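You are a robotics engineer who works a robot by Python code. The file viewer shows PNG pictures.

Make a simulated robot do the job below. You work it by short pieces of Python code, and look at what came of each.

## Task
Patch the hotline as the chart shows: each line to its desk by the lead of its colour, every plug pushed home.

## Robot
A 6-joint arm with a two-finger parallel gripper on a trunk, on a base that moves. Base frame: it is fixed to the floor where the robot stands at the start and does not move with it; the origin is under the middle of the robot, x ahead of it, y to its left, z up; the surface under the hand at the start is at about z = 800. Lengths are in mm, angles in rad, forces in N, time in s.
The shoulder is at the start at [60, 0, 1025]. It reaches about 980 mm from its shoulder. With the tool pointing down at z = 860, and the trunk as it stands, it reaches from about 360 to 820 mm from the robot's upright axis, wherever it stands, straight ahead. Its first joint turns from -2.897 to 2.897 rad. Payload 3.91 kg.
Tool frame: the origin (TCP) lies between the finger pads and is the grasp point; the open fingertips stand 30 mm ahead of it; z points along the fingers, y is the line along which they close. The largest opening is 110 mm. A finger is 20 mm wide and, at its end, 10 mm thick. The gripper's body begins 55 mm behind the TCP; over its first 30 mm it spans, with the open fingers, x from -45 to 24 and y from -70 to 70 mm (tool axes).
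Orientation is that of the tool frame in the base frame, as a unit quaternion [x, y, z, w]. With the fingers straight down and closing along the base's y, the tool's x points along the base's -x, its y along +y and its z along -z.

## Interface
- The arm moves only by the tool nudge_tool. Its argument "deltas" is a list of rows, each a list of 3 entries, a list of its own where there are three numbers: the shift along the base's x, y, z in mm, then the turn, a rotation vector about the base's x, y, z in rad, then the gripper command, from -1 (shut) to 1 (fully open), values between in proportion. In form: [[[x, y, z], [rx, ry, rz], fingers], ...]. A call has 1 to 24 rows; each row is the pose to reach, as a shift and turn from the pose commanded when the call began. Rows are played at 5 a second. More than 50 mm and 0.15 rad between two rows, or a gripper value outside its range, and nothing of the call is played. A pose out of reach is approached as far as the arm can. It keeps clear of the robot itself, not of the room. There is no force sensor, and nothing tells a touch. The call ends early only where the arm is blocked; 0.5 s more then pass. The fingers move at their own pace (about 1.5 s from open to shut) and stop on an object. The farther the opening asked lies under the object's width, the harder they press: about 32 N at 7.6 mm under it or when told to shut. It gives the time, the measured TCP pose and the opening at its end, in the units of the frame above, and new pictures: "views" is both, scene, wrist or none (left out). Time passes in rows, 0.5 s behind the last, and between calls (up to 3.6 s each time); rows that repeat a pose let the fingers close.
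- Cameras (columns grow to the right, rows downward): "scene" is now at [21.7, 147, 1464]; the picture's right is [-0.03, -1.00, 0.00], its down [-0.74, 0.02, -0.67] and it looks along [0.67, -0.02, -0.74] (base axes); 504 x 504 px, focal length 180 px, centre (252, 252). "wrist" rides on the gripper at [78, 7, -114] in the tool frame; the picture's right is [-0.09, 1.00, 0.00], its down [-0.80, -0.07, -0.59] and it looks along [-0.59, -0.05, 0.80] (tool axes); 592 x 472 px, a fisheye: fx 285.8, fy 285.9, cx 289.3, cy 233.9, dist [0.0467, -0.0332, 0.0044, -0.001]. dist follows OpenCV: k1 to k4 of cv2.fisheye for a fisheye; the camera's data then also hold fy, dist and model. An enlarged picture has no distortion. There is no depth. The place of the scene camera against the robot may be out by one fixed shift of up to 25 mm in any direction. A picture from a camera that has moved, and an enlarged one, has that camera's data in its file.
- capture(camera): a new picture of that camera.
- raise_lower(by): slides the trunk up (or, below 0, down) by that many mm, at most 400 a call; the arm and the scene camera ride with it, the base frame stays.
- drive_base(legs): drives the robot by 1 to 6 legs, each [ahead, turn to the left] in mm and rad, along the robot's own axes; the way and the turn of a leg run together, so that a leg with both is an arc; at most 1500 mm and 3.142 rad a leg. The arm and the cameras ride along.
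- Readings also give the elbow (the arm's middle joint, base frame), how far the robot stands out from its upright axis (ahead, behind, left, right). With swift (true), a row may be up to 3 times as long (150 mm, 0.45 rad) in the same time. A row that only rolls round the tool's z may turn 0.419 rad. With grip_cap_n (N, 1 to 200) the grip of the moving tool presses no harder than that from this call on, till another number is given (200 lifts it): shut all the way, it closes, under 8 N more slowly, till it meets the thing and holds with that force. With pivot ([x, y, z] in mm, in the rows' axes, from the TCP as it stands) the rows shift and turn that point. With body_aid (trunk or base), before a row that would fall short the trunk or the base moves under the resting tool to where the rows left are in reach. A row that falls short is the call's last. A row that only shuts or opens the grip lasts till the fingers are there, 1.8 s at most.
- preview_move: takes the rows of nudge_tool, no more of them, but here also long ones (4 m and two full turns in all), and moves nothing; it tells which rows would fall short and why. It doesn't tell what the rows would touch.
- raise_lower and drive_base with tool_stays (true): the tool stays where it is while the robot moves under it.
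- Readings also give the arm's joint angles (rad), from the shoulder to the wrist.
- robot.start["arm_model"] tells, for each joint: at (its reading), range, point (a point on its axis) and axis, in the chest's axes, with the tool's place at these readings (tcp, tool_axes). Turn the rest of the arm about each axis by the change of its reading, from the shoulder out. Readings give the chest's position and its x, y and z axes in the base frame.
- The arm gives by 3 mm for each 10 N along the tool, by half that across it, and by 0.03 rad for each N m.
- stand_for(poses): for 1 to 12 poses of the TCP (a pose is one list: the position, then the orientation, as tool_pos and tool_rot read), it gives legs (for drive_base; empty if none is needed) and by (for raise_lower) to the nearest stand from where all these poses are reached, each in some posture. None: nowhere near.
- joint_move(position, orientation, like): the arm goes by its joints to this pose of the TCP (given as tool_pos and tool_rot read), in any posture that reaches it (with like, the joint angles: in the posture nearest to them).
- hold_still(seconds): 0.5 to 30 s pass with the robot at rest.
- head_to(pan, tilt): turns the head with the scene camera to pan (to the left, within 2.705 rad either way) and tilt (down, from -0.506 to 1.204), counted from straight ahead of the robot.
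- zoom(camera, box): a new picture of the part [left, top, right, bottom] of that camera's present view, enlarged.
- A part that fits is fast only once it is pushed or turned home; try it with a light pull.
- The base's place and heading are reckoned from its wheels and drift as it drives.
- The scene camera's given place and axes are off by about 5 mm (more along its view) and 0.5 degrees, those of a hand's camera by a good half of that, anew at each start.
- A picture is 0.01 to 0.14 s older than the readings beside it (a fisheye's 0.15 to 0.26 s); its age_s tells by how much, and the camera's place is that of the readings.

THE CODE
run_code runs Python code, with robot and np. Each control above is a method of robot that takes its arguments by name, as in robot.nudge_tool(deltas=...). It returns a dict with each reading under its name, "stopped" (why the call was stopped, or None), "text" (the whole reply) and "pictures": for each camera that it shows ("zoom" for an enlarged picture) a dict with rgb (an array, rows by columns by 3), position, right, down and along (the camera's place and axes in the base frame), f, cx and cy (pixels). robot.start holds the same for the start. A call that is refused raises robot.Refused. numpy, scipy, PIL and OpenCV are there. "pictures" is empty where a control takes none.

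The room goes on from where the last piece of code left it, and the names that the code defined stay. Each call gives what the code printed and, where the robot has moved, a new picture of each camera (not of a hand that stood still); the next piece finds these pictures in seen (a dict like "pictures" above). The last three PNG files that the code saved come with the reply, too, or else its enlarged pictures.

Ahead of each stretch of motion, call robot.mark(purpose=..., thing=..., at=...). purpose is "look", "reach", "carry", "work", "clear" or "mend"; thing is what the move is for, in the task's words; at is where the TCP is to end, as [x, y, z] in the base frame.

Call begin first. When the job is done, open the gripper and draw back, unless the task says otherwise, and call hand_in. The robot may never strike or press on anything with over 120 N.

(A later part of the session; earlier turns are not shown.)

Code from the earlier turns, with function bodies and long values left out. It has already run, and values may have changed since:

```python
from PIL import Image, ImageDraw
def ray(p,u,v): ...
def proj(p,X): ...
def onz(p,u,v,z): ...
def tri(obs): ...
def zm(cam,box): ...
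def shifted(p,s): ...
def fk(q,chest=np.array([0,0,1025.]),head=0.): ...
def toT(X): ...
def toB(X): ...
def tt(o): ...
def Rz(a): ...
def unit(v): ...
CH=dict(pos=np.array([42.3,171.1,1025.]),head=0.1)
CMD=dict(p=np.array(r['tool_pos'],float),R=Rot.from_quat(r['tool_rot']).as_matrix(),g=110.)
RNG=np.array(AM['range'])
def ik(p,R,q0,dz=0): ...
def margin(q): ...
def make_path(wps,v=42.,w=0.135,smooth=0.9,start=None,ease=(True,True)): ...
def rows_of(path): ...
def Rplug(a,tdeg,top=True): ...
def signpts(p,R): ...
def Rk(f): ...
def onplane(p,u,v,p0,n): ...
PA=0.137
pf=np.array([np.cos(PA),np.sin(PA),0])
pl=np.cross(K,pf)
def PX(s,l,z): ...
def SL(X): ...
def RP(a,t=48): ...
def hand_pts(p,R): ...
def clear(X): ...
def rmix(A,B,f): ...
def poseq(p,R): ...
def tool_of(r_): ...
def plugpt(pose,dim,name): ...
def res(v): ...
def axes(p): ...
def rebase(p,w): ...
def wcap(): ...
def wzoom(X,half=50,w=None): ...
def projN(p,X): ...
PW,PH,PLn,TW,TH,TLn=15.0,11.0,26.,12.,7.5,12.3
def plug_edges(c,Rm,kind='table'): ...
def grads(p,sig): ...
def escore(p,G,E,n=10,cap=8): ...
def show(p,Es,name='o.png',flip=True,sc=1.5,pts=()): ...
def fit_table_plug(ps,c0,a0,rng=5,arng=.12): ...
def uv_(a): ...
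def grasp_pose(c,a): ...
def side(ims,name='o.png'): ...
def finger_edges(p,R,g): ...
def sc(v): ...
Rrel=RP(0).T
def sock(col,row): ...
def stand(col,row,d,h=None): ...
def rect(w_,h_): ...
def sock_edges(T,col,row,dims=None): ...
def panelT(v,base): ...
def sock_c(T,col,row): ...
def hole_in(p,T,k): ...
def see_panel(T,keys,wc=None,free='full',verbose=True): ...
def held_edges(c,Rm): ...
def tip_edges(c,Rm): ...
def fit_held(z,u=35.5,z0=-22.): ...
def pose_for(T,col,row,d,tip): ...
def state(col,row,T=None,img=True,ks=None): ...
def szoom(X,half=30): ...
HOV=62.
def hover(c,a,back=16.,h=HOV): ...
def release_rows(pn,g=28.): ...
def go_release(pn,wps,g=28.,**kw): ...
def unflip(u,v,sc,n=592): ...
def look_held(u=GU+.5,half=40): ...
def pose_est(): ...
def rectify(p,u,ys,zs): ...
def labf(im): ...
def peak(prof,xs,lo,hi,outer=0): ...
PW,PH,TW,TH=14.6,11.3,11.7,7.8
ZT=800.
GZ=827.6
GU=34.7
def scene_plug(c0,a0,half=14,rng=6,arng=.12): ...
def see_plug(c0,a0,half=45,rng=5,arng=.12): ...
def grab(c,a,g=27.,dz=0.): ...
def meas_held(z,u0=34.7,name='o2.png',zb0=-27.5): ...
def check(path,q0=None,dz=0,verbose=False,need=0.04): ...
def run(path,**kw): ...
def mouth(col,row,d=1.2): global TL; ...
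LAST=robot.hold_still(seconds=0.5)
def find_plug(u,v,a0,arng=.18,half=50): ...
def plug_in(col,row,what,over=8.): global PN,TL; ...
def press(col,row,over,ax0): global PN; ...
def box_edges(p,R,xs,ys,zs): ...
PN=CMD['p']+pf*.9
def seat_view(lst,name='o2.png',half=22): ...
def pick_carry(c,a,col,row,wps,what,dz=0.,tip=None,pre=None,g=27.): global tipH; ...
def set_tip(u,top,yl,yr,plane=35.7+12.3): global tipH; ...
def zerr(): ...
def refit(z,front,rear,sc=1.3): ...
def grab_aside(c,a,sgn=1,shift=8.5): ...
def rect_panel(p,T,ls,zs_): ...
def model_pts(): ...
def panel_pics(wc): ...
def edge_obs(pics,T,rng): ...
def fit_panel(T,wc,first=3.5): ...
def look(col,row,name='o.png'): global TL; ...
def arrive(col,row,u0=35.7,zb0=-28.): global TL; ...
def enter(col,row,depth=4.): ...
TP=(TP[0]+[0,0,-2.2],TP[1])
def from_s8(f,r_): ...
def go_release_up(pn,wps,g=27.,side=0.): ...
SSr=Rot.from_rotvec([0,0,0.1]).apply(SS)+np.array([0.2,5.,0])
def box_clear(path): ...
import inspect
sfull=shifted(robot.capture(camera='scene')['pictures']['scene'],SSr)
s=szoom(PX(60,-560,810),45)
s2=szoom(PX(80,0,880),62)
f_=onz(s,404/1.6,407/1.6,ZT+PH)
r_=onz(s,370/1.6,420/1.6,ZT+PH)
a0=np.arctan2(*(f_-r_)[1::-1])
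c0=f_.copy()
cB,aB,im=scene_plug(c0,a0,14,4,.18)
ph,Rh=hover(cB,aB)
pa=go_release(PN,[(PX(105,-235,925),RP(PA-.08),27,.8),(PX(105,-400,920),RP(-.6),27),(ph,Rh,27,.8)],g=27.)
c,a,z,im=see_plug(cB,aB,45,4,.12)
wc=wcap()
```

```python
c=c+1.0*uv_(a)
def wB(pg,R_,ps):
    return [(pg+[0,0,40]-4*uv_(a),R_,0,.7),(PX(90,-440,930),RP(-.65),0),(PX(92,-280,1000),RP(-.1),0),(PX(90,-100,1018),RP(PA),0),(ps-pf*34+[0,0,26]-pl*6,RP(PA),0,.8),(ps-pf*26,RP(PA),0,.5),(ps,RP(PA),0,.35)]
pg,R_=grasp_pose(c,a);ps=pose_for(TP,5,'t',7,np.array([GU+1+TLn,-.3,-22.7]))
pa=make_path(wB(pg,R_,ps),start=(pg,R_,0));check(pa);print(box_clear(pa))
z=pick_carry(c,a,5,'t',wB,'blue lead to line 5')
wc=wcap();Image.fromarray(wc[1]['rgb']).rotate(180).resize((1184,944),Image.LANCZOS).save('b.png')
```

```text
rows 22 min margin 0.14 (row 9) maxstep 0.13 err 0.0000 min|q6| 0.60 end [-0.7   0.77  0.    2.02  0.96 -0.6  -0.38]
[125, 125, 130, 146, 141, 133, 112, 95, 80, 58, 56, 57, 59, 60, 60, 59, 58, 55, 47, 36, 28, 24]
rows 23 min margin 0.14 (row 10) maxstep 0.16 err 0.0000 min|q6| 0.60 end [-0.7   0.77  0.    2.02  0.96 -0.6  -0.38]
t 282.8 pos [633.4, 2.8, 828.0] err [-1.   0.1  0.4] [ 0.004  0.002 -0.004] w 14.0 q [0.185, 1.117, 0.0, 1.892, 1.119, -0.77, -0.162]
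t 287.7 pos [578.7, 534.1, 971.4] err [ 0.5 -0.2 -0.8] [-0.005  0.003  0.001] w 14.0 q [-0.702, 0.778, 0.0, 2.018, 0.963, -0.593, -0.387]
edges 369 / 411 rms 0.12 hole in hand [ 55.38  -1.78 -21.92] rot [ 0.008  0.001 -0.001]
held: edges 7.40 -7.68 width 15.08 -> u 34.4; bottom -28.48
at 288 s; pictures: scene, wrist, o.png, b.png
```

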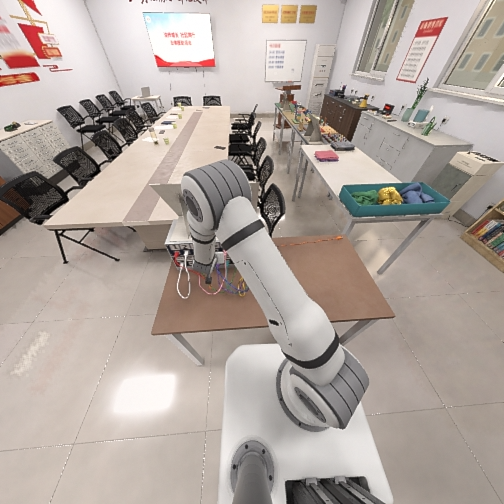

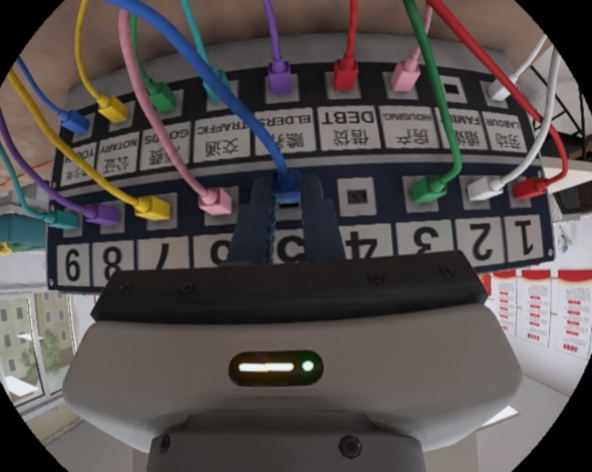

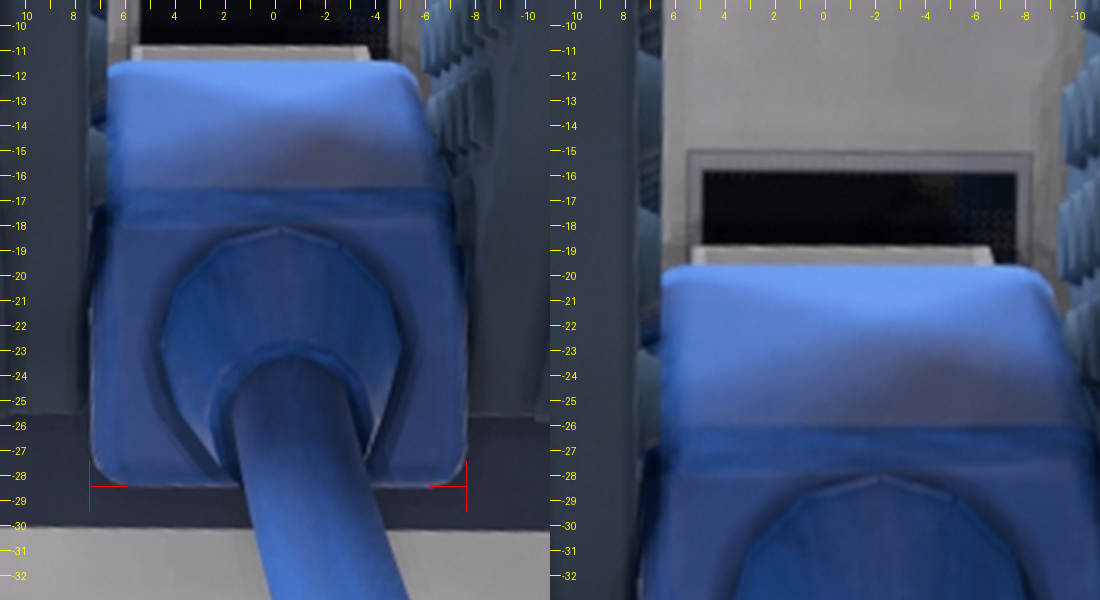

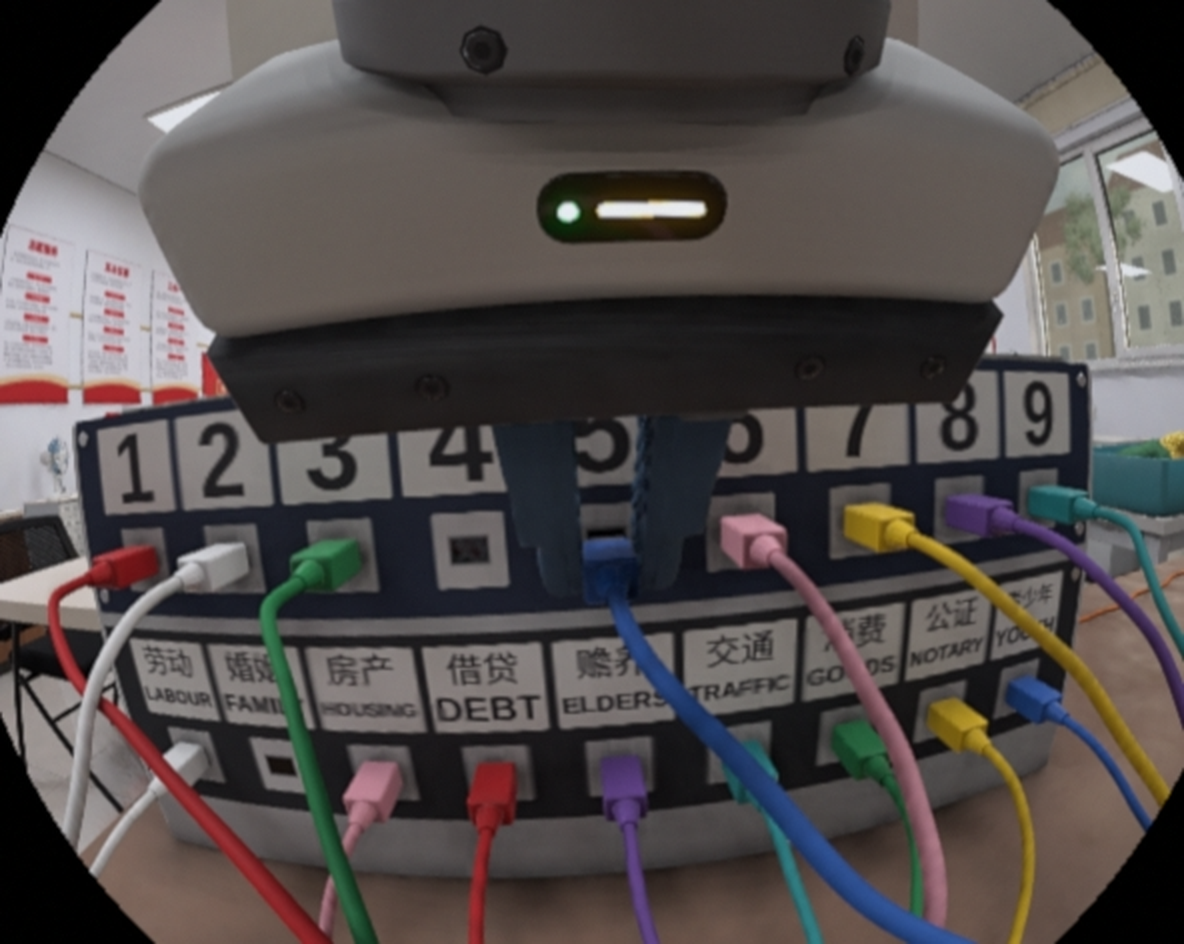

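```python
set_tip(34.6,-18.8,5.2,-6.7)
e=plug_in(5,'t','blue lead to line 5');print(e)
wc=wcap();Image.fromarray(wc[1]['rgb']).rotate(180).resize((1184,944),Image.LANCZOS).save('b.png')
seat_view([(2,'t'),(9,'b'),(1,'t')])
```

```text
tipH [ 46.9    -0.652 -22.37 ]
t 289.0 pos [591.0, 534.7, 972.0] err [-0.3 -0.3 -0.7] [-0.005  0.006  0.001] w 14.0 q [-0.684, 0.785, 0.0, 1.99, 0.974, -0.572, -0.419]
edges 350 / 390 rms 0.12 tip->hole [-2.15  0.22 -0.22]
t 290.9 pos [598.7, 535.7, 971.2] err [ 1.7 -0.3 -1.3] [-0.001  0.002  0.003] w 14.0 q [-0.674, 0.792, 0.0, 1.97, 0.963, -0.567, -0.422]
edges 321 / 362 rms 0.12 tip->hole [-12.41  -0.05  -0.25]
arm pulls by 2.1 mm
[-12.413  -0.051  -0.245]
at 291 s; pictures: scene, wrist, o.png, b.png, o2.png
```

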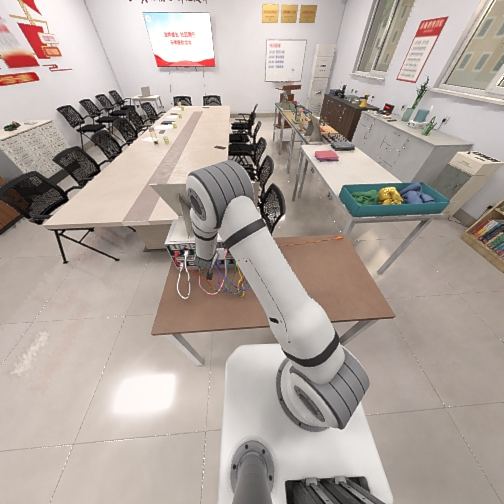

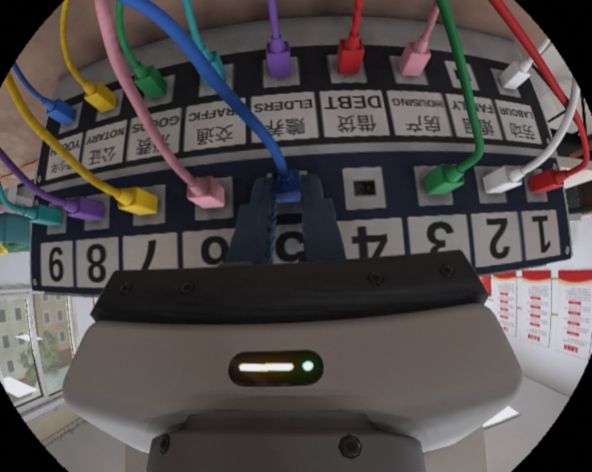

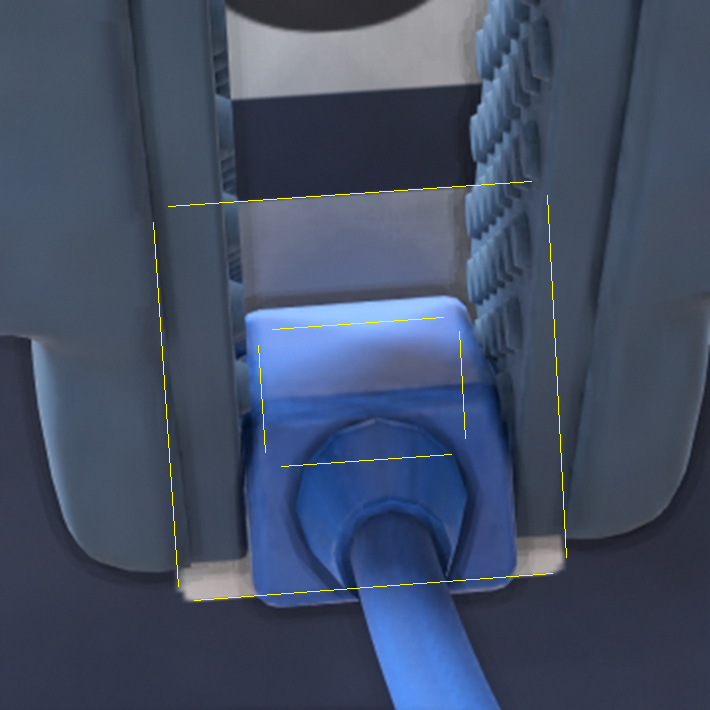

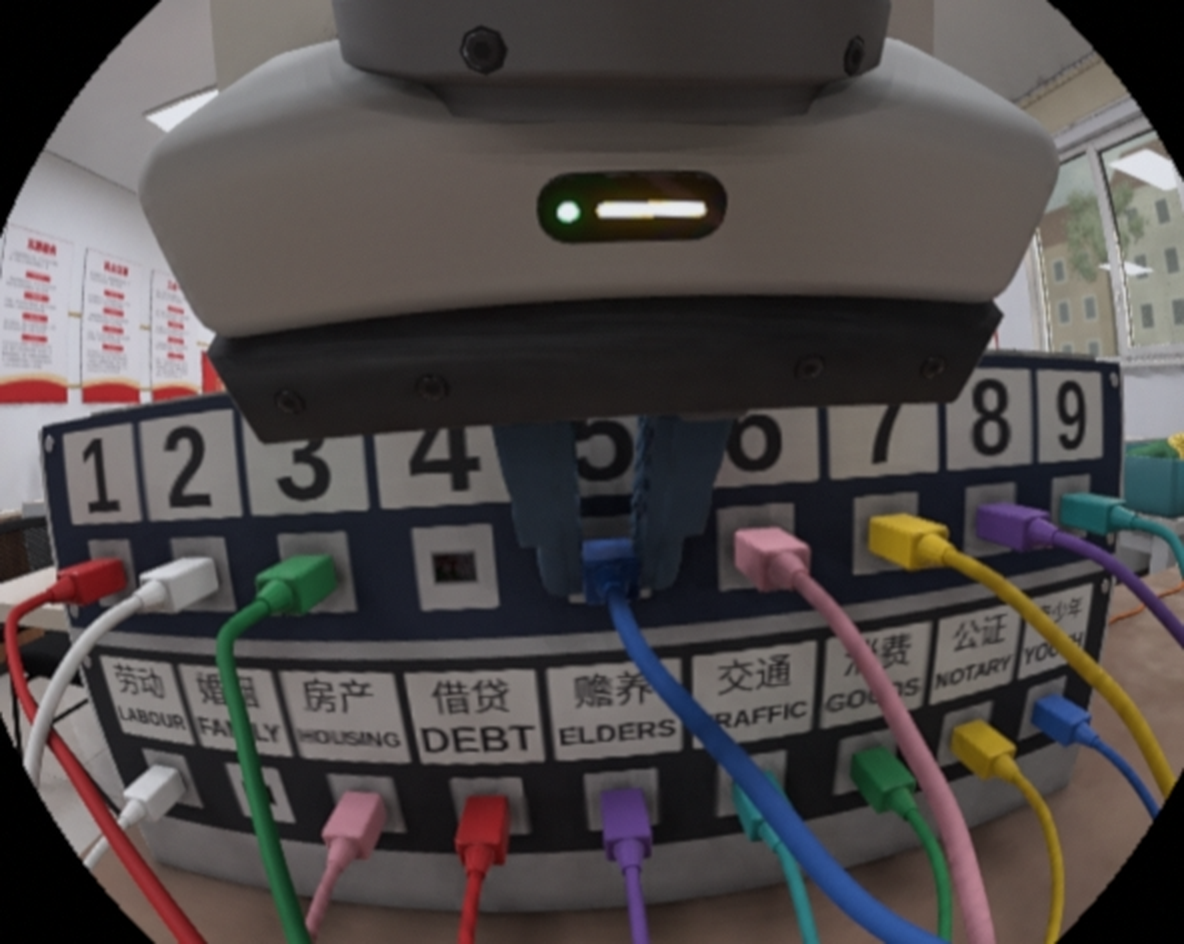

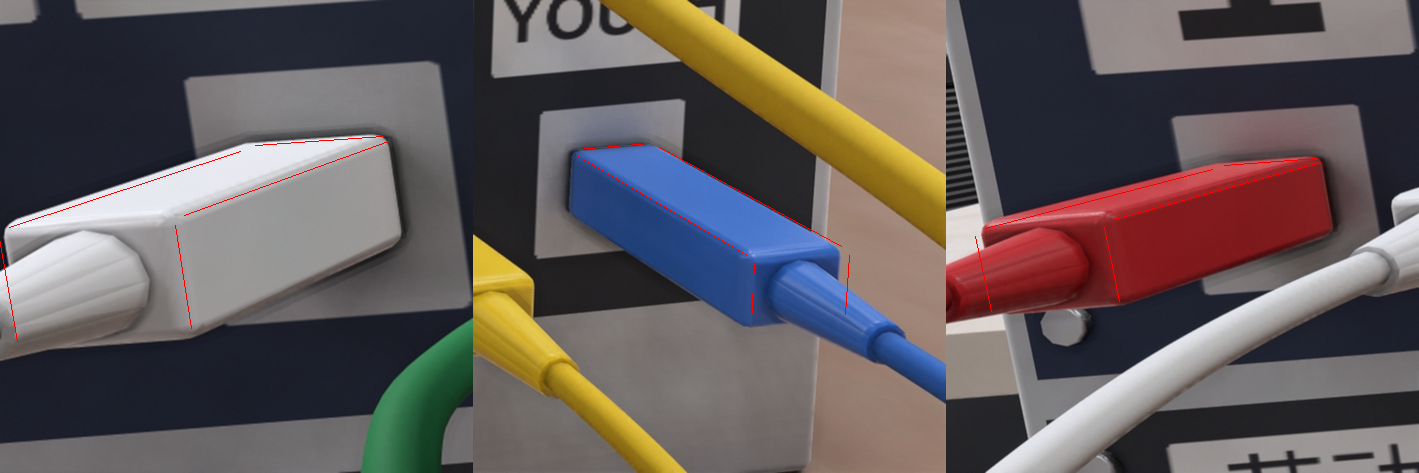

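```python
print(RNG)
s=szoom(PX(-139,-330,805),16);Image.fromarray(s['rgb']).resize((900,900),Image.LANCZOS).save('a.png')
cO2,aO,im=scene_plug(np.array([810.8,257.4,ZT+PH/2]),1.85,12,4,.18);im.save('b.png');print(cO2,aO,SL(cO2))
ph,Rh=hover(cO2,aO);pg,R_=grasp_pose(cO2,aO)
wps=[(PX(100,-60,1025),RP(PA),27),(PX(110,-250,1020),RP(PA+.5),27),(PX(20,-365,965),RP(1.35),27),(ph,Rh,27,.8)]
pa=go_release(PN,wps,g=27.)
for dz in (0,-40,-80):
    try:
        q=check(pa+[(pg,R_,0)],dz=dz,verbose=(dz==0))
    except AssertionError as e: print(e)
print(box_clear(pa))
```

```text
[[-2.862  2.862]
 [-1.466  2.059]
 [ 0.     0.   ]
 [ 0.035  2.566]
 [-2.862  2.862]
 [-2.007  2.007]
 [-3.002  3.002]]
[815.332 257.212 805.65 ] 1.8513166404211803 [-143.171 -300.961  805.65 ]
[ 33.   5. 972.] [-0.67  0.79  0.    1.97  0.97 -0.57 -0.42] 0.0
[ 33.   5. 972.] [-0.67  0.79  0.    1.97  0.97 -0.57 -0.42] 0.0
[ 41.   5. 979.] [-0.68  0.77  0.    1.99  0.97 -0.57 -0.42] 0.0
[ 55.   0. 990.] [-0.69  0.73  0.    2.04  0.98 -0.58 -0.41] 0.0
[  73.  -17. 1004.] [-0.69  0.67  0.    2.13  0.94 -0.59 -0.38] 0.0
[  89.  -48. 1016.] [-0.65  0.6   0.    2.23  0.82 -0.6  -0.31] 0.0
[  99.  -86. 1023.] [-0.56  0.55  0.    2.34  0.59 -0.61 -0.19] 0.0
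[ 103. -127. 1023.] [-0.42  0.52  0.    2.41  0.26 -0.63 -0.07] 0.0
[ 106. -169. 1022.] [-0.25  0.51  0.    2.46 -0.08 -0.66  0.02] 0.0
[ 107. -210. 1021.] [-0.08  0.51  0.    2.47 -0.42 -0.68  0.09] 0.0
[ 103. -245. 1017.] [ 0.07  0.53  0.    2.43 -0.75 -0.7   0.17] 0.0
[  91. -272. 1009.] [ 0.18  0.58  0.    2.34 -1.05 -0.71  0.26] 0.0
[  75. -295.  999.] [ 0.26  0.65  0.    2.22 -1.33 -0.74  0.36] 0.0
[  58. -316.  988.] [ 0.31  0.72  0.    2.09 -1.58 -0.79  0.46] 0.0
[  41. -338.  978.] [ 0.35  0.79  0.    1.94 -1.8  -0.86  0.55] 0.0
[  21. -354.  967.] [ 0.37  0.87  0.    1.78 -1.97 -0.94  0.62] 0.0
[  -4. -361.  955.] [ 0.36  0.96  0.    1.62 -2.09 -1.02  0.68] 0.0
[ -34. -361.  941.] [ 0.34  1.05  0.    1.44 -2.18 -1.1   0.73] 0.0
[ -64. -358.  928.] [ 0.31  1.16  0.    1.23 -2.25 -1.19  0.79] 0.0
[ -95. -356.  914.] [ 0.29  1.29  0.    0.98 -2.32 -1.31  0.86] 0.0
[-123. -353.  902.] [ 0.27  1.46  0.    0.63 -2.37 -1.47  0.95] 0.0
[-143. -352.  893.] [ 0.25  1.76  0.    0.03 -2.39 -1.72  1.13] 0.039
[-150. -351.  890.] [ 0.25  1.76  0.    0.03 -2.4  -1.73  1.11] 0.076
[-148. -335.  828.] [ 0.23  1.83  0.    0.03 -2.41 -1.66  1.08] 0.105
rows 24 min margin -0.00 (row 21) maxstep 0.60 err 0.1047 min|q6| 0.57 end [ 0.23  1.83  0.    0.03 -2.41 -1.66  1.08]
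path not reachable
rows 24 min margin 0.07 (row 23) maxstep 0.60 err 0.0798 min|q6| 0.52 end [ 0.23  1.75  0.    0.11 -2.4  -1.67  1.08]
path not reachable
rows 24 min margin 0.11 (row 9) maxstep 0.52 err 0.0427 min|q6| 0.41 end [ 0.23  1.58  0.    0.36 -2.4  -1.61  1.03]
path not reachable
[3, 3, 11, 25, 43, 59, 67, 68, 68, 66, 68, 70, 75, 79, 86, 93, 95, 95, 95, 95, 92, 88, 87]
at 291 s; pictures: a.png, b.png
```

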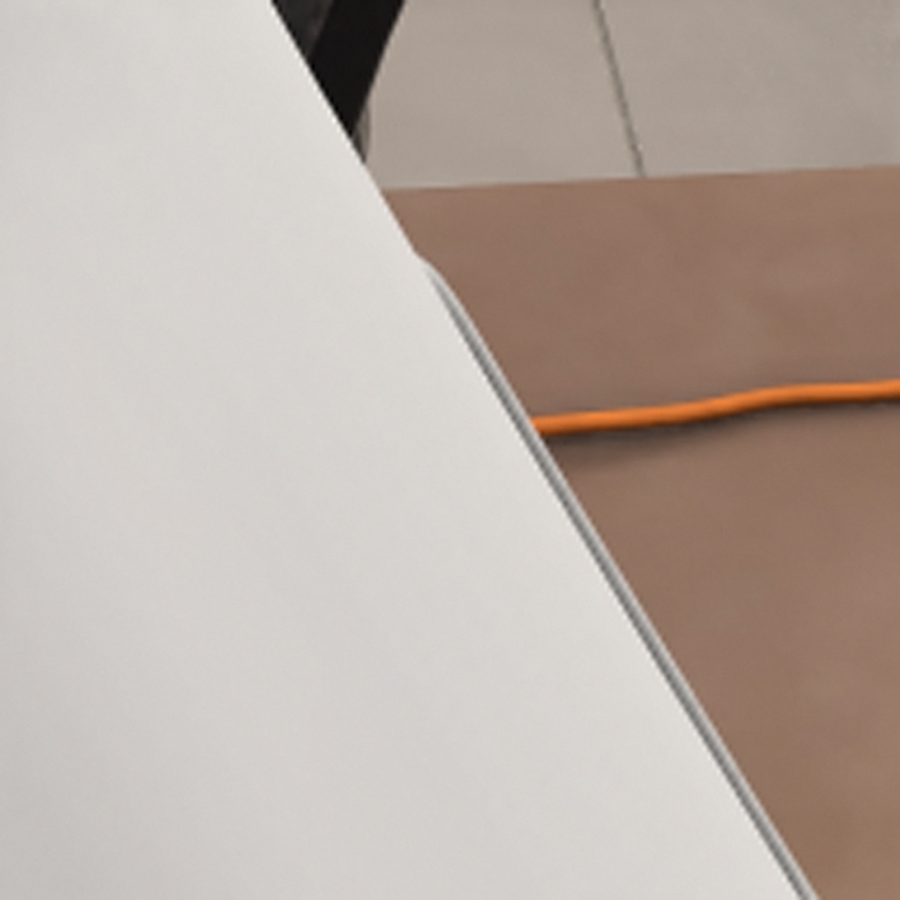

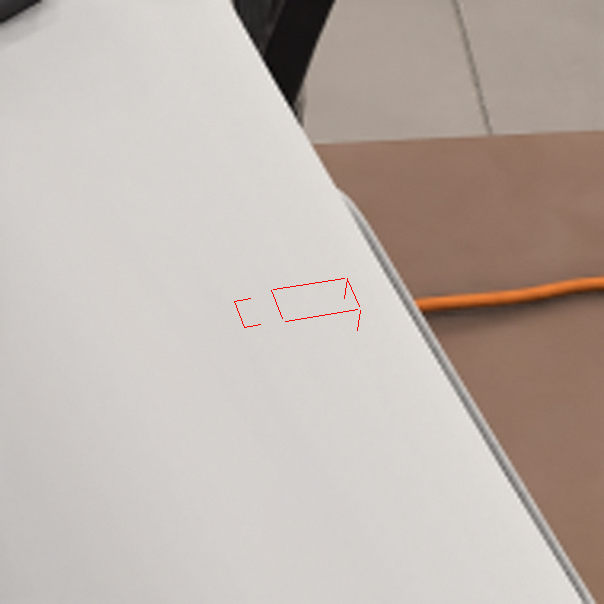

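```python
cO=np.array([810.8,257.4,ZT+PH/2])
q0=np.array([0.29,1.29,0,0.98,-2.32,-1.31,0.86])
for aa in (1.9,1.82,1.7,1.6):
    for dz in (0,-40,-80,-120,-160,-200):
        pg,R_=grasp_pose(cO,aa);ph,Rh=hover(cO,aa)
        q,e=ik(pg,R_,q0,dz);q2,e2=ik(ph,Rh,q0,dz)
        print(aa,dz,q.round(2),round(e,3),'hover q4 %.2f'%q2[3],round(e2,3))
print(robot.nudge_tool.__doc__)
print(LAST['text'])
```

```text
1.9 0 [ 0.23  1.67  0.    0.38 -2.43 -1.56  0.92] 0.117 hover q4 0.38 0.091
1.9 -40 [ 0.23  1.62  0.    0.38 -2.43 -1.59  0.96] 0.082 hover q4 0.38 0.066
1.9 -80 [ 0.23  1.57  0.    0.38 -2.42 -1.63  0.99] 0.054 hover q4 0.38 0.049
1.9 -120 [ 0.23  1.52  0.    0.38 -2.41 -1.67  1.02] 0.032 hover q4 0.38 0.039
1.9 -160 [ 0.23  1.43  0.    0.45 -2.41 -1.68  1.03] 0.014 hover q4 0.38 0.035
1.9 -200 [ 0.23  1.51  0.    0.19 -2.38 -1.81  1.16] 0.011 hover q4 0.44 0.036
1.82 0 [ 0.23  1.67  0.    0.38 -2.39 -1.51  0.97] 0.07 hover q4 0.38 0.04
1.82 -40 [ 0.23  1.62  0.    0.38 -2.39 -1.54  1.  ] 0.035 hover q4 0.47 0.01
1.82 -80 [ 0.23  1.69  0.    0.14 -2.38 -1.67  1.13] 0.002 hover q4 0.35 0.0
1.82 -120 [ 0.23  1.49  0.    0.44 -2.38 -1.59  1.05] 0.0 hover q4 0.43 0.0
1.82 -160 [ 0.23  1.4   0.    0.52 -2.38 -1.6   1.06] 0.0 hover q4 0.45 0.0
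1.82 -200 [ 0.23  1.33  0.    0.55 -2.38 -1.63  1.08] 0.0 hover q4 0.43 0.0
1.7 0 [ 0.24  1.71  0.    0.32 -2.34 -1.46  1.06] 0.0 hover q4 0.56 0.0
1.7 -40 [ 0.24  1.55  0.    0.55 -2.33 -1.41  1.01] 0.0 hover q4 0.65 0.0
1.7 -80 [ 0.24  1.44  0.    0.66 -2.33 -1.4   1.  ] 0.0 hover q4 0.71 0.0
1.7 -120 [ 0.24  1.36  0.    0.72 -2.33 -1.42  1.02] 0.0 hover q4 0.74 0.0
1.7 -160 [ 0.24  1.28  0.    0.77 -2.33 -1.44  1.04] 0.0 hover q4 0.75 0.0
1.7 -200 [ 0.24  1.22  0.    0.79 -2.34 -1.47  1.07] 0.0 hover q4 0.74 0.0
1.6 0 [ 0.25  1.56  0.    0.64 -2.27 -1.28  0.98] 0.0 hover q4 0.77 0.0
1.6 -40 [ 0.25  1.45  0.    0.75 -2.27 -1.27  0.98] 0.0 hover q4 0.84 0.0
1.6 -80 [ 0.25  1.37  0.    0.83 -2.27 -1.28  0.99] 0.0 hover q4 0.88 0.0
1.6 -120 [ 0.25  1.29  0.    0.88 -2.28 -1.3   1.01] 0.0 hover q4 0.90 0.0
1.6 -160 [ 0.25  1.22  0.    0.91 -2.29 -1.32  1.04] 0.0 hover q4 0.91 0.0
1.6 -200 [ 0.25  1.15  0.    0.93 -2.3  -1.36  1.07] 0.0 hover q4 0.90 0.0
None
t: 290.9
tool_pos: [598.7, 535.7, 971.2]
tool_rot: [-0.064, 0.912, 0.028, 0.405]
gripper_width: 14.0
joint angles: [-0.674, 0.792, 0.0, 1.97, 0.963, -0.567, -0.422]
elbow: [326.8, 395.7, 1439.0]
joints allow a turn about the tool's z of: [3.316, -2.618]
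trunk travel left (down, up): [-610.0, 0.0]
robot x, y, heading: [41.9, 171.7, 0.099]
stands out: [619.0, 260.0, 362.0, 263.0]
chest position: [44.7, 171.9, 1185.0]
chest axes: [[0.9949, 0.1006, -0.0008], [-0.1006, 0.9949, -0.0003], [0.0008, 0.0004, 1.0]]
head pan, tilt: [-0.031, 0.833]
at 291 s; pictures: none, as the robot has not moved
```

```python
aH=1.78
ph,Rh=hover(cO,aH,back=10.);pg,R_=grasp_pose(cO,1.82)
wps=[(PX(100,-60,1025),RP(PA),27),(PX(110,-250,1025),RP(PA+.5),27),(PX(10,-360,1022),RP(1.4),27),(ph+[0,0,130],Rh,27,.7)]
pa=go_release(PN,wps,g=27.)
q=check(pa);print(box_clear(pa))
print(ik(pg,R_,q,-130))
robot.mark(purpose='reach',thing='plug of the orange lead',at=[float(v) for v in ph])
run(pa)
LAST=robot.raise_lower(by=-130)
print(LAST['text'])
CH['pos']=CH['pos']+[0,0,-130];CMD['p']=CMD['p']+[0,0,-130]
print(CMD['p'],CH)
wc=wcap();Image.fromarray(wc[1]['rgb']).rotate(180).resize((1184,944),Image.LANCZOS).save('b.png')
```

```text
rows 23 min margin 0.10 (row 9) maxstep 0.35 err 0.0000 min|q6| 0.57 end [ 0.25  1.32  0.    0.6  -2.37 -1.59  1.08]
[3, 3, 11, 25, 43, 59, 67, 68, 68, 66, 67, 68, 70, 74, 77, 85, 90, 90, 89, 89, 88, 84, 83]
(array([ 0.233,  1.465,  0.   ,  0.466, -2.38 , -1.594,  1.052]), np.float64(7.275216024149469e-06))
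t 296.2 pos [819.9, 213.2, 1019.3] err [-0.2 -0.5 -0.3] [-0.002 -0.002  0.001] w 26.8 q [0.248, 1.312, 0.0, 0.616, -2.374, -1.578, 1.07]
t: 298.3
tool_pos: [820.2, 214.5, 890.0]
tool_rot: [0.71, -0.576, -0.313, -0.257]
gripper_width: 26.8
joint angles: [0.25, 1.312, 0.0, 0.611, -2.374, -1.58, 1.072]
elbow: [495.0, 117.2, 1121.4]
trunk travel left (down, up): [-480.0, 130.0]
robot x, y, heading: [41.8, 171.7, 0.099]
stands out: [848.0, 260.0, 263.0, 263.0]
chest position: [43.1, 170.1, 1055.1]
chest axes: [[0.9949, 0.1006, -0.0004], [-0.1006, 0.9949, 0.0], [0.0004, 0.0, 1.0]]
head pan, tilt: [-0.031, 0.833]
[820.083 213.675 889.6  ] {'pos': array([  42.8,  171.3, 1055. ]), 'head': 0.1}
at 298 s; pictures: scene, wrist, b.png
```

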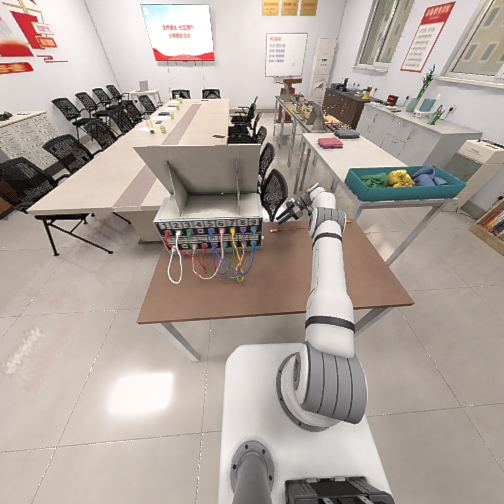

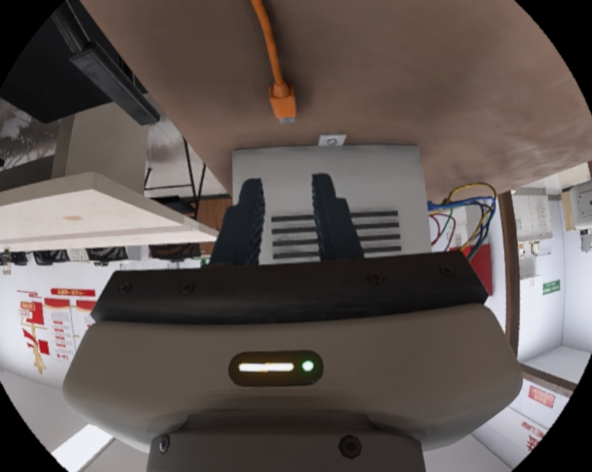

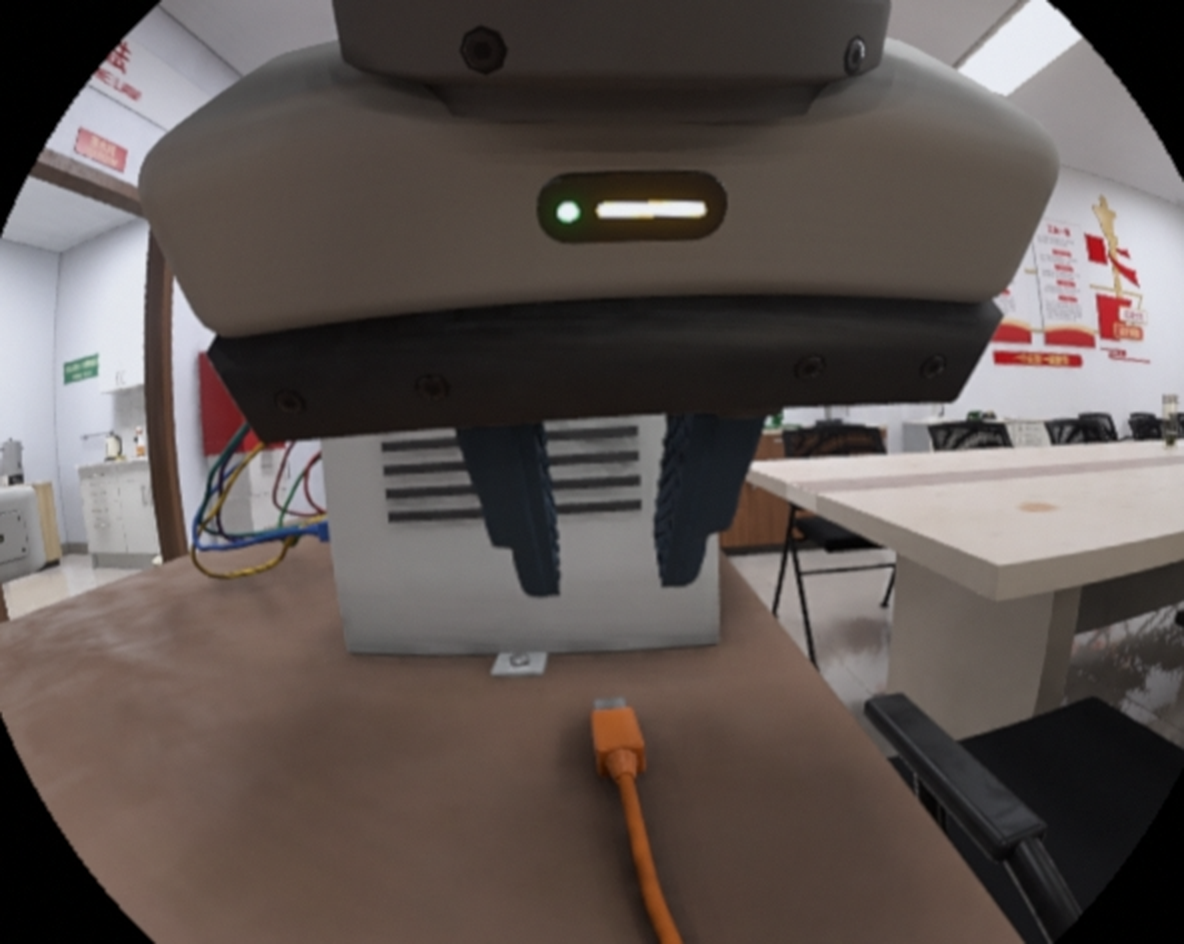

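```python
c,a,z,im=see_plug(cO,1.85,45,5,.12)
s2=szoom(PX(100,0,870),72)
Image.fromarray(s2['rgb']).resize((1008,1008),Image.LANCZOS).save('c.png')
s3=szoom(cO,14);show(s3,[(plug_edges(c,Rz(a)),'red')],'a.png',False,1.2)
q=np.array(LAST['joint angles'])
for aa in (a,a-.04,a-.08):
    pg,R_=grasp_pose(c,aa);print(round(aa,3),ik(pg,R_,q))
```

```text
plug [810.3 254.6 805.6] 1.805 score 2.87 SL [-138. -303.  806.] vs guess [-2.6  1.1  0. ]
1.805 (array([ 0.238,  1.443,  0.   ,  0.512, -2.377, -1.571,  1.042]), np.float64(3.0838192295283294e-06))
1.765 (array([ 0.242,  1.397,  0.   ,  0.611, -2.362, -1.509,  1.029]), np.float64(6.626935499540731e-07))
1.725 (array([ 0.245,  1.359,  0.   ,  0.692, -2.345, -1.456,  1.021]), np.float64(9.380837082165063e-07))
at 298 s; pictures: o.png, c.png, a.png
```

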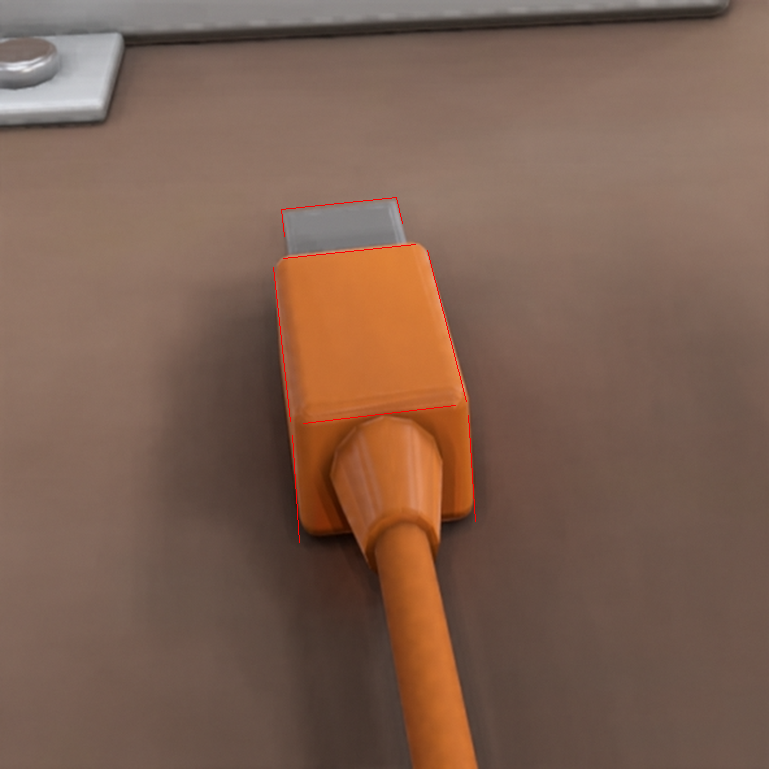

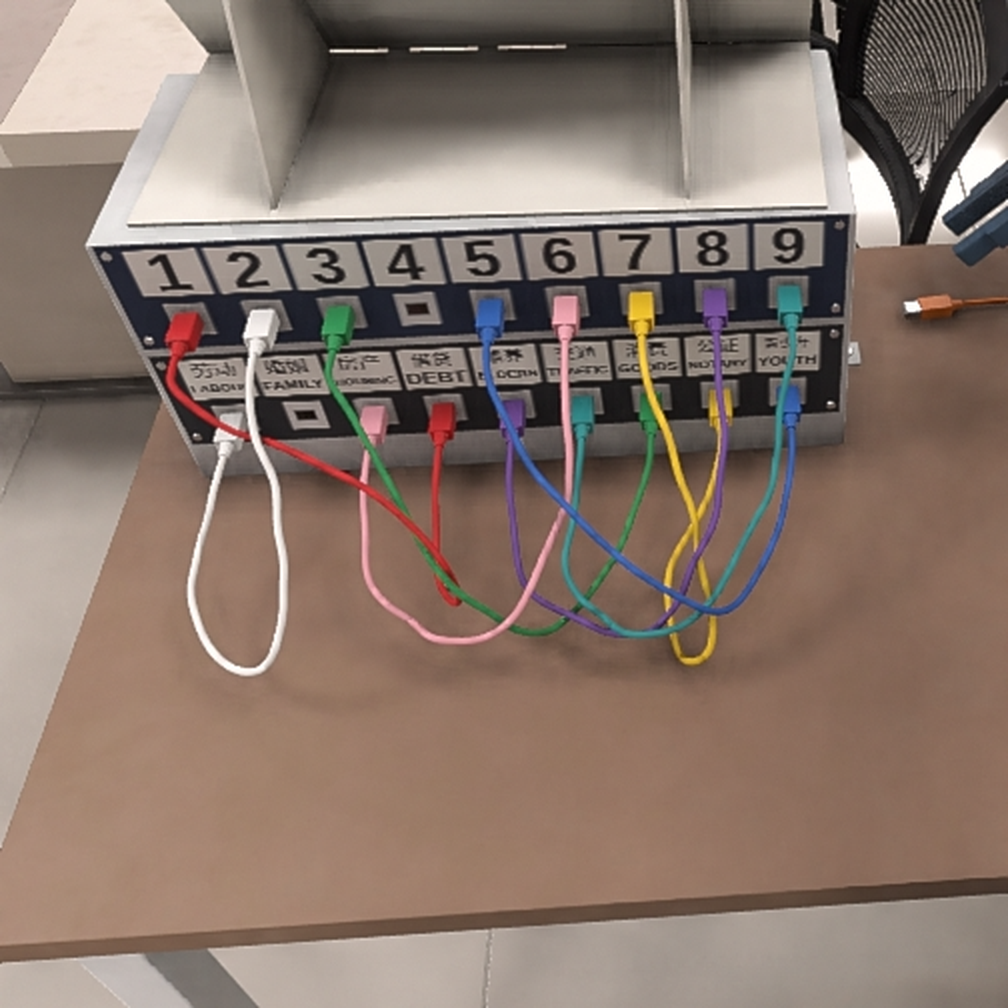

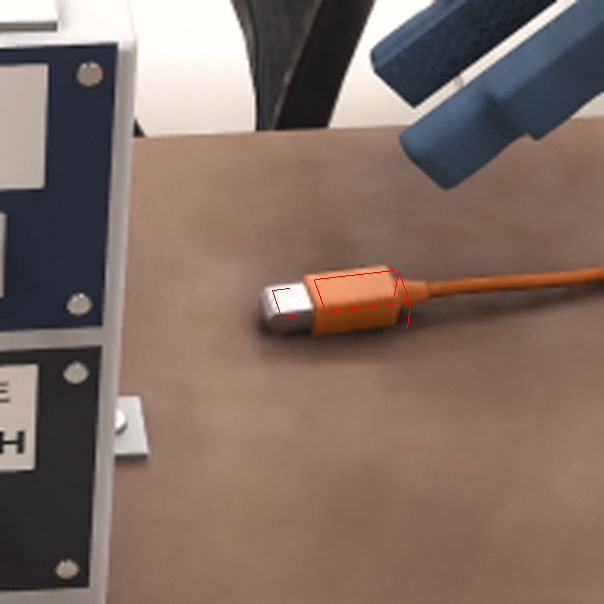

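```python
import linecache
ks=[k for k in linecache.cache if not k.endswith('.py') or 'piece' in k or 'code' in k]
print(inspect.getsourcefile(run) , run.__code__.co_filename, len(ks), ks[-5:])
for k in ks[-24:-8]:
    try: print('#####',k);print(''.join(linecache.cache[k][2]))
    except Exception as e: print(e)
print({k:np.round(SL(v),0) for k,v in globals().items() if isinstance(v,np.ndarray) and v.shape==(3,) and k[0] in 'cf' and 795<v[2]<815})
```

```text
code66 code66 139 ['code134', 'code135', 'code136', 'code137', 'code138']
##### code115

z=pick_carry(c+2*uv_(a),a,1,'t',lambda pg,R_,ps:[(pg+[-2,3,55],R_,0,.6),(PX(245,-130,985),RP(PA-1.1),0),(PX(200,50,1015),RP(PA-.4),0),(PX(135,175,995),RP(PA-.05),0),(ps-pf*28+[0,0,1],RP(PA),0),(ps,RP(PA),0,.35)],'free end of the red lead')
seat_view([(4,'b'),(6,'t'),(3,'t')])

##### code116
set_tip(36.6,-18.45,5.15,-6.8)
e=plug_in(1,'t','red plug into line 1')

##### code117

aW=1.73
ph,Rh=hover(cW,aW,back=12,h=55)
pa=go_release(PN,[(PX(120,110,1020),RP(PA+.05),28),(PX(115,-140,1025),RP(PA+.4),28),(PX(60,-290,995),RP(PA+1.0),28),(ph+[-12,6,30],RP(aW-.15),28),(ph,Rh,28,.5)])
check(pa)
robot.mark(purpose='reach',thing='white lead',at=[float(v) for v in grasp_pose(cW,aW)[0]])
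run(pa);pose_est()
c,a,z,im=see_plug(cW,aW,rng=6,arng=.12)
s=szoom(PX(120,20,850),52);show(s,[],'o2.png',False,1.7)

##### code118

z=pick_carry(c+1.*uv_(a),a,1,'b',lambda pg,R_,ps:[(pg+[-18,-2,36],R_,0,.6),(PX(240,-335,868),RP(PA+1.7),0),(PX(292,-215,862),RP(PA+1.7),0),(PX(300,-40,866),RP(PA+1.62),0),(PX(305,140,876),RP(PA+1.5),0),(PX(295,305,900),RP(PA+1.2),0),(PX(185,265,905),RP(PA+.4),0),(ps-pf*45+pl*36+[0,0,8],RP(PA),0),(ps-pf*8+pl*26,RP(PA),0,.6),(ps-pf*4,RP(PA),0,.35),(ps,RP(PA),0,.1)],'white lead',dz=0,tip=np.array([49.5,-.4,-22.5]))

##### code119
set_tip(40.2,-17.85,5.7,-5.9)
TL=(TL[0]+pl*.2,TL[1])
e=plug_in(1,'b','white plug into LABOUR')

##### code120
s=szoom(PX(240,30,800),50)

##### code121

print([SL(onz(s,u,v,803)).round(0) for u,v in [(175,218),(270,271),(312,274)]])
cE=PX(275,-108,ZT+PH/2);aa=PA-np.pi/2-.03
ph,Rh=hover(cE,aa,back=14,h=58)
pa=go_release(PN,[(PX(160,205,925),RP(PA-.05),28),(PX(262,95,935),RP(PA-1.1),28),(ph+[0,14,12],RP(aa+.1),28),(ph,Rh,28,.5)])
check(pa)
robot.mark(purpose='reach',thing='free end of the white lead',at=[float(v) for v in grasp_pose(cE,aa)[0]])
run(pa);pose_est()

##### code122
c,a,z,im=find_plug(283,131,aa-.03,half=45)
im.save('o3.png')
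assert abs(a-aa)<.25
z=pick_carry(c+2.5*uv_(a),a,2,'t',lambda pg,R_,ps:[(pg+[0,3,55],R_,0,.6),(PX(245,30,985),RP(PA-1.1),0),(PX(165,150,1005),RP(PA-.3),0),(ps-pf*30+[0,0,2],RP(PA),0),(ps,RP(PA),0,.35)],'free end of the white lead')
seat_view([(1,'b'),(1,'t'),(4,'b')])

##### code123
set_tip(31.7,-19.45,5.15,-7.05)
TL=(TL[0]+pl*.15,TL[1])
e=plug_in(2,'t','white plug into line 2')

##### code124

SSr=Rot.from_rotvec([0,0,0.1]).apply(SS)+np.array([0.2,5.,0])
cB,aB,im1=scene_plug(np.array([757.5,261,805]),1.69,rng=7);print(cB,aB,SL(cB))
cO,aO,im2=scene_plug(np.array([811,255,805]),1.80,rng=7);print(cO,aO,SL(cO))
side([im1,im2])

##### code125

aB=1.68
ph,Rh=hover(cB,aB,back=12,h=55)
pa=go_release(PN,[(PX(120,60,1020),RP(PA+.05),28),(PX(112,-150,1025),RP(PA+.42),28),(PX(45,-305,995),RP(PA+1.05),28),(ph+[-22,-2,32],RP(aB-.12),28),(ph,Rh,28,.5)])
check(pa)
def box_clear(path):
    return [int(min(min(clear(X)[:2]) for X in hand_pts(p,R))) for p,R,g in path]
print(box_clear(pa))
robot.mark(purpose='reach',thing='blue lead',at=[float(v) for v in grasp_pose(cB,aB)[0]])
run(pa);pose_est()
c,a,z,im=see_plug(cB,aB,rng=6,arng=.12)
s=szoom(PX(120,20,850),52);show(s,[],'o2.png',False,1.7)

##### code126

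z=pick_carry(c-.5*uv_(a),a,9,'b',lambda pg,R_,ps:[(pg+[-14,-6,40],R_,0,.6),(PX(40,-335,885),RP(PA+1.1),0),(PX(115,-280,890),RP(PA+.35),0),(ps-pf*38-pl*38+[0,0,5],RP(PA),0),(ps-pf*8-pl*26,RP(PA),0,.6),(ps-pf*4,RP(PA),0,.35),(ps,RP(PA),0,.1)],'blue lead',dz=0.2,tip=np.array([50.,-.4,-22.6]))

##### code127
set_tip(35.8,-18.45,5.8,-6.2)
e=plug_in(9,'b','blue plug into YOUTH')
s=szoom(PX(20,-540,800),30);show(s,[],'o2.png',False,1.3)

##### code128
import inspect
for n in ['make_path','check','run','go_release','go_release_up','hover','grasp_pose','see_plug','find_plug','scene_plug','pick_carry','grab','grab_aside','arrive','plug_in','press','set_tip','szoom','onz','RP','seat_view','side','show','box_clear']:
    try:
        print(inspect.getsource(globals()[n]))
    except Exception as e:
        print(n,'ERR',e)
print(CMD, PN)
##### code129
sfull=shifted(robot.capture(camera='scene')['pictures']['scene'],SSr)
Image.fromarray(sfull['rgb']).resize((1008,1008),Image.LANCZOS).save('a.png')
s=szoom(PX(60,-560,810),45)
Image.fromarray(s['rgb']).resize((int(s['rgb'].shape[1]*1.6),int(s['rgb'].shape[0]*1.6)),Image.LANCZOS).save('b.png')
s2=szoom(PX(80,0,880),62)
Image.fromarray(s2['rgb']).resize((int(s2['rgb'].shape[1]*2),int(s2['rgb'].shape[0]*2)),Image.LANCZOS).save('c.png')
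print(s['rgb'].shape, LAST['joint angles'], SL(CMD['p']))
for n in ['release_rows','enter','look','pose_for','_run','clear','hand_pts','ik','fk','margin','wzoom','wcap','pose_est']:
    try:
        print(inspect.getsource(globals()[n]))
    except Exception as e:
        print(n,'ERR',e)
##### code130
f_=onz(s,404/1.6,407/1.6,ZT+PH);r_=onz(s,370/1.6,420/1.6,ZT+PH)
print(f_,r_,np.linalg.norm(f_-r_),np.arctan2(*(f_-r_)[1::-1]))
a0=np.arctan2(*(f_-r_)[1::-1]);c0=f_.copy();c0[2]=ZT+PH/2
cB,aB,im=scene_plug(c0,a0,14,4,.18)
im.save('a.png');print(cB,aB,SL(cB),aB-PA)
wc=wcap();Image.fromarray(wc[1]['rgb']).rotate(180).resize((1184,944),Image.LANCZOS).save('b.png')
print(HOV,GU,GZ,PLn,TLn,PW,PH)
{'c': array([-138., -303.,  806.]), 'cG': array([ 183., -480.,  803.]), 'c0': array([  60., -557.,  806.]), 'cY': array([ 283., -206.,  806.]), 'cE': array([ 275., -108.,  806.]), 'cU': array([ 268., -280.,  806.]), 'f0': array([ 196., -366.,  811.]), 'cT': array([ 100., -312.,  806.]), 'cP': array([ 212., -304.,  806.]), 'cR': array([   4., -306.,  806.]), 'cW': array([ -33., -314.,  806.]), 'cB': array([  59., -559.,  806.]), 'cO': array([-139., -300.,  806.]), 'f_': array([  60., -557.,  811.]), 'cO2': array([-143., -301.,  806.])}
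at 298 s; pictures: none, as the robot has not moved
```

```python
sLow=szoom(PX(110,110,880),42)
c=c+2.0*uv_(a);a=a-0.01
pg,R_=grasp_pose(c,a)
check([(pg+[0,0,22],R_,27),(pg,R_,0)])
robot.mark(purpose='reach',thing='orange lead',at=[float(v) for v in pg])
grab(c,a,27.,0.)
robot.mark(purpose='carry',thing='orange lead to FAMILY',at=[float(v) for v in pose_for(TP,2,'b',7,np.array([48.,-.3,-22.6]))])
LAST=robot.raise_lower(by=130)
CH['pos']=CH['pos']+[0,0,130];CMD['p']=CMD['p']+[0,0,130]
print(LAST['tool_pos'],CMD['p'],LAST['gripper_width'],LAST['chest position'],LAST['trunk travel left (down, up)'])
sHigh=szoom(PX(110,110,880),36)
side([show(sLow,[],None,False,1.6),show(sHigh,[],None,False,1.6)],'a.png')
z=wzoom(CMD['p']+CMD['R']@Rrel@[35.7,0,-21],30);meas_held(z,35.7,'o.png',-28.)
```

```text
rows 2 min margin 0.45 (row 0) maxstep 0.07 err 0.0000 min|q6| 1.55 end [ 0.24  1.43  0.    0.55 -2.37 -1.55  1.04]
t 300.4 pos [818.2, 222.0, 827.8] err [ 0.6 -0.7  0.2] [ 0.001 -0.002 -0.005] w 13.7 q [0.237, 1.415, 0.0, 0.571, -2.372, -1.538, 1.03]
[816.6, 222.1, 956.6] [817.607 222.703 957.6  ] 13.6 [43.9, 170.8, 1178.1] [-610.0, 0.0]
held: edges 7.52 -7.32 width 14.84 -> u 36.8; bottom -27.16
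at 303 s; pictures: scene, wrist, a.png, o.png
```

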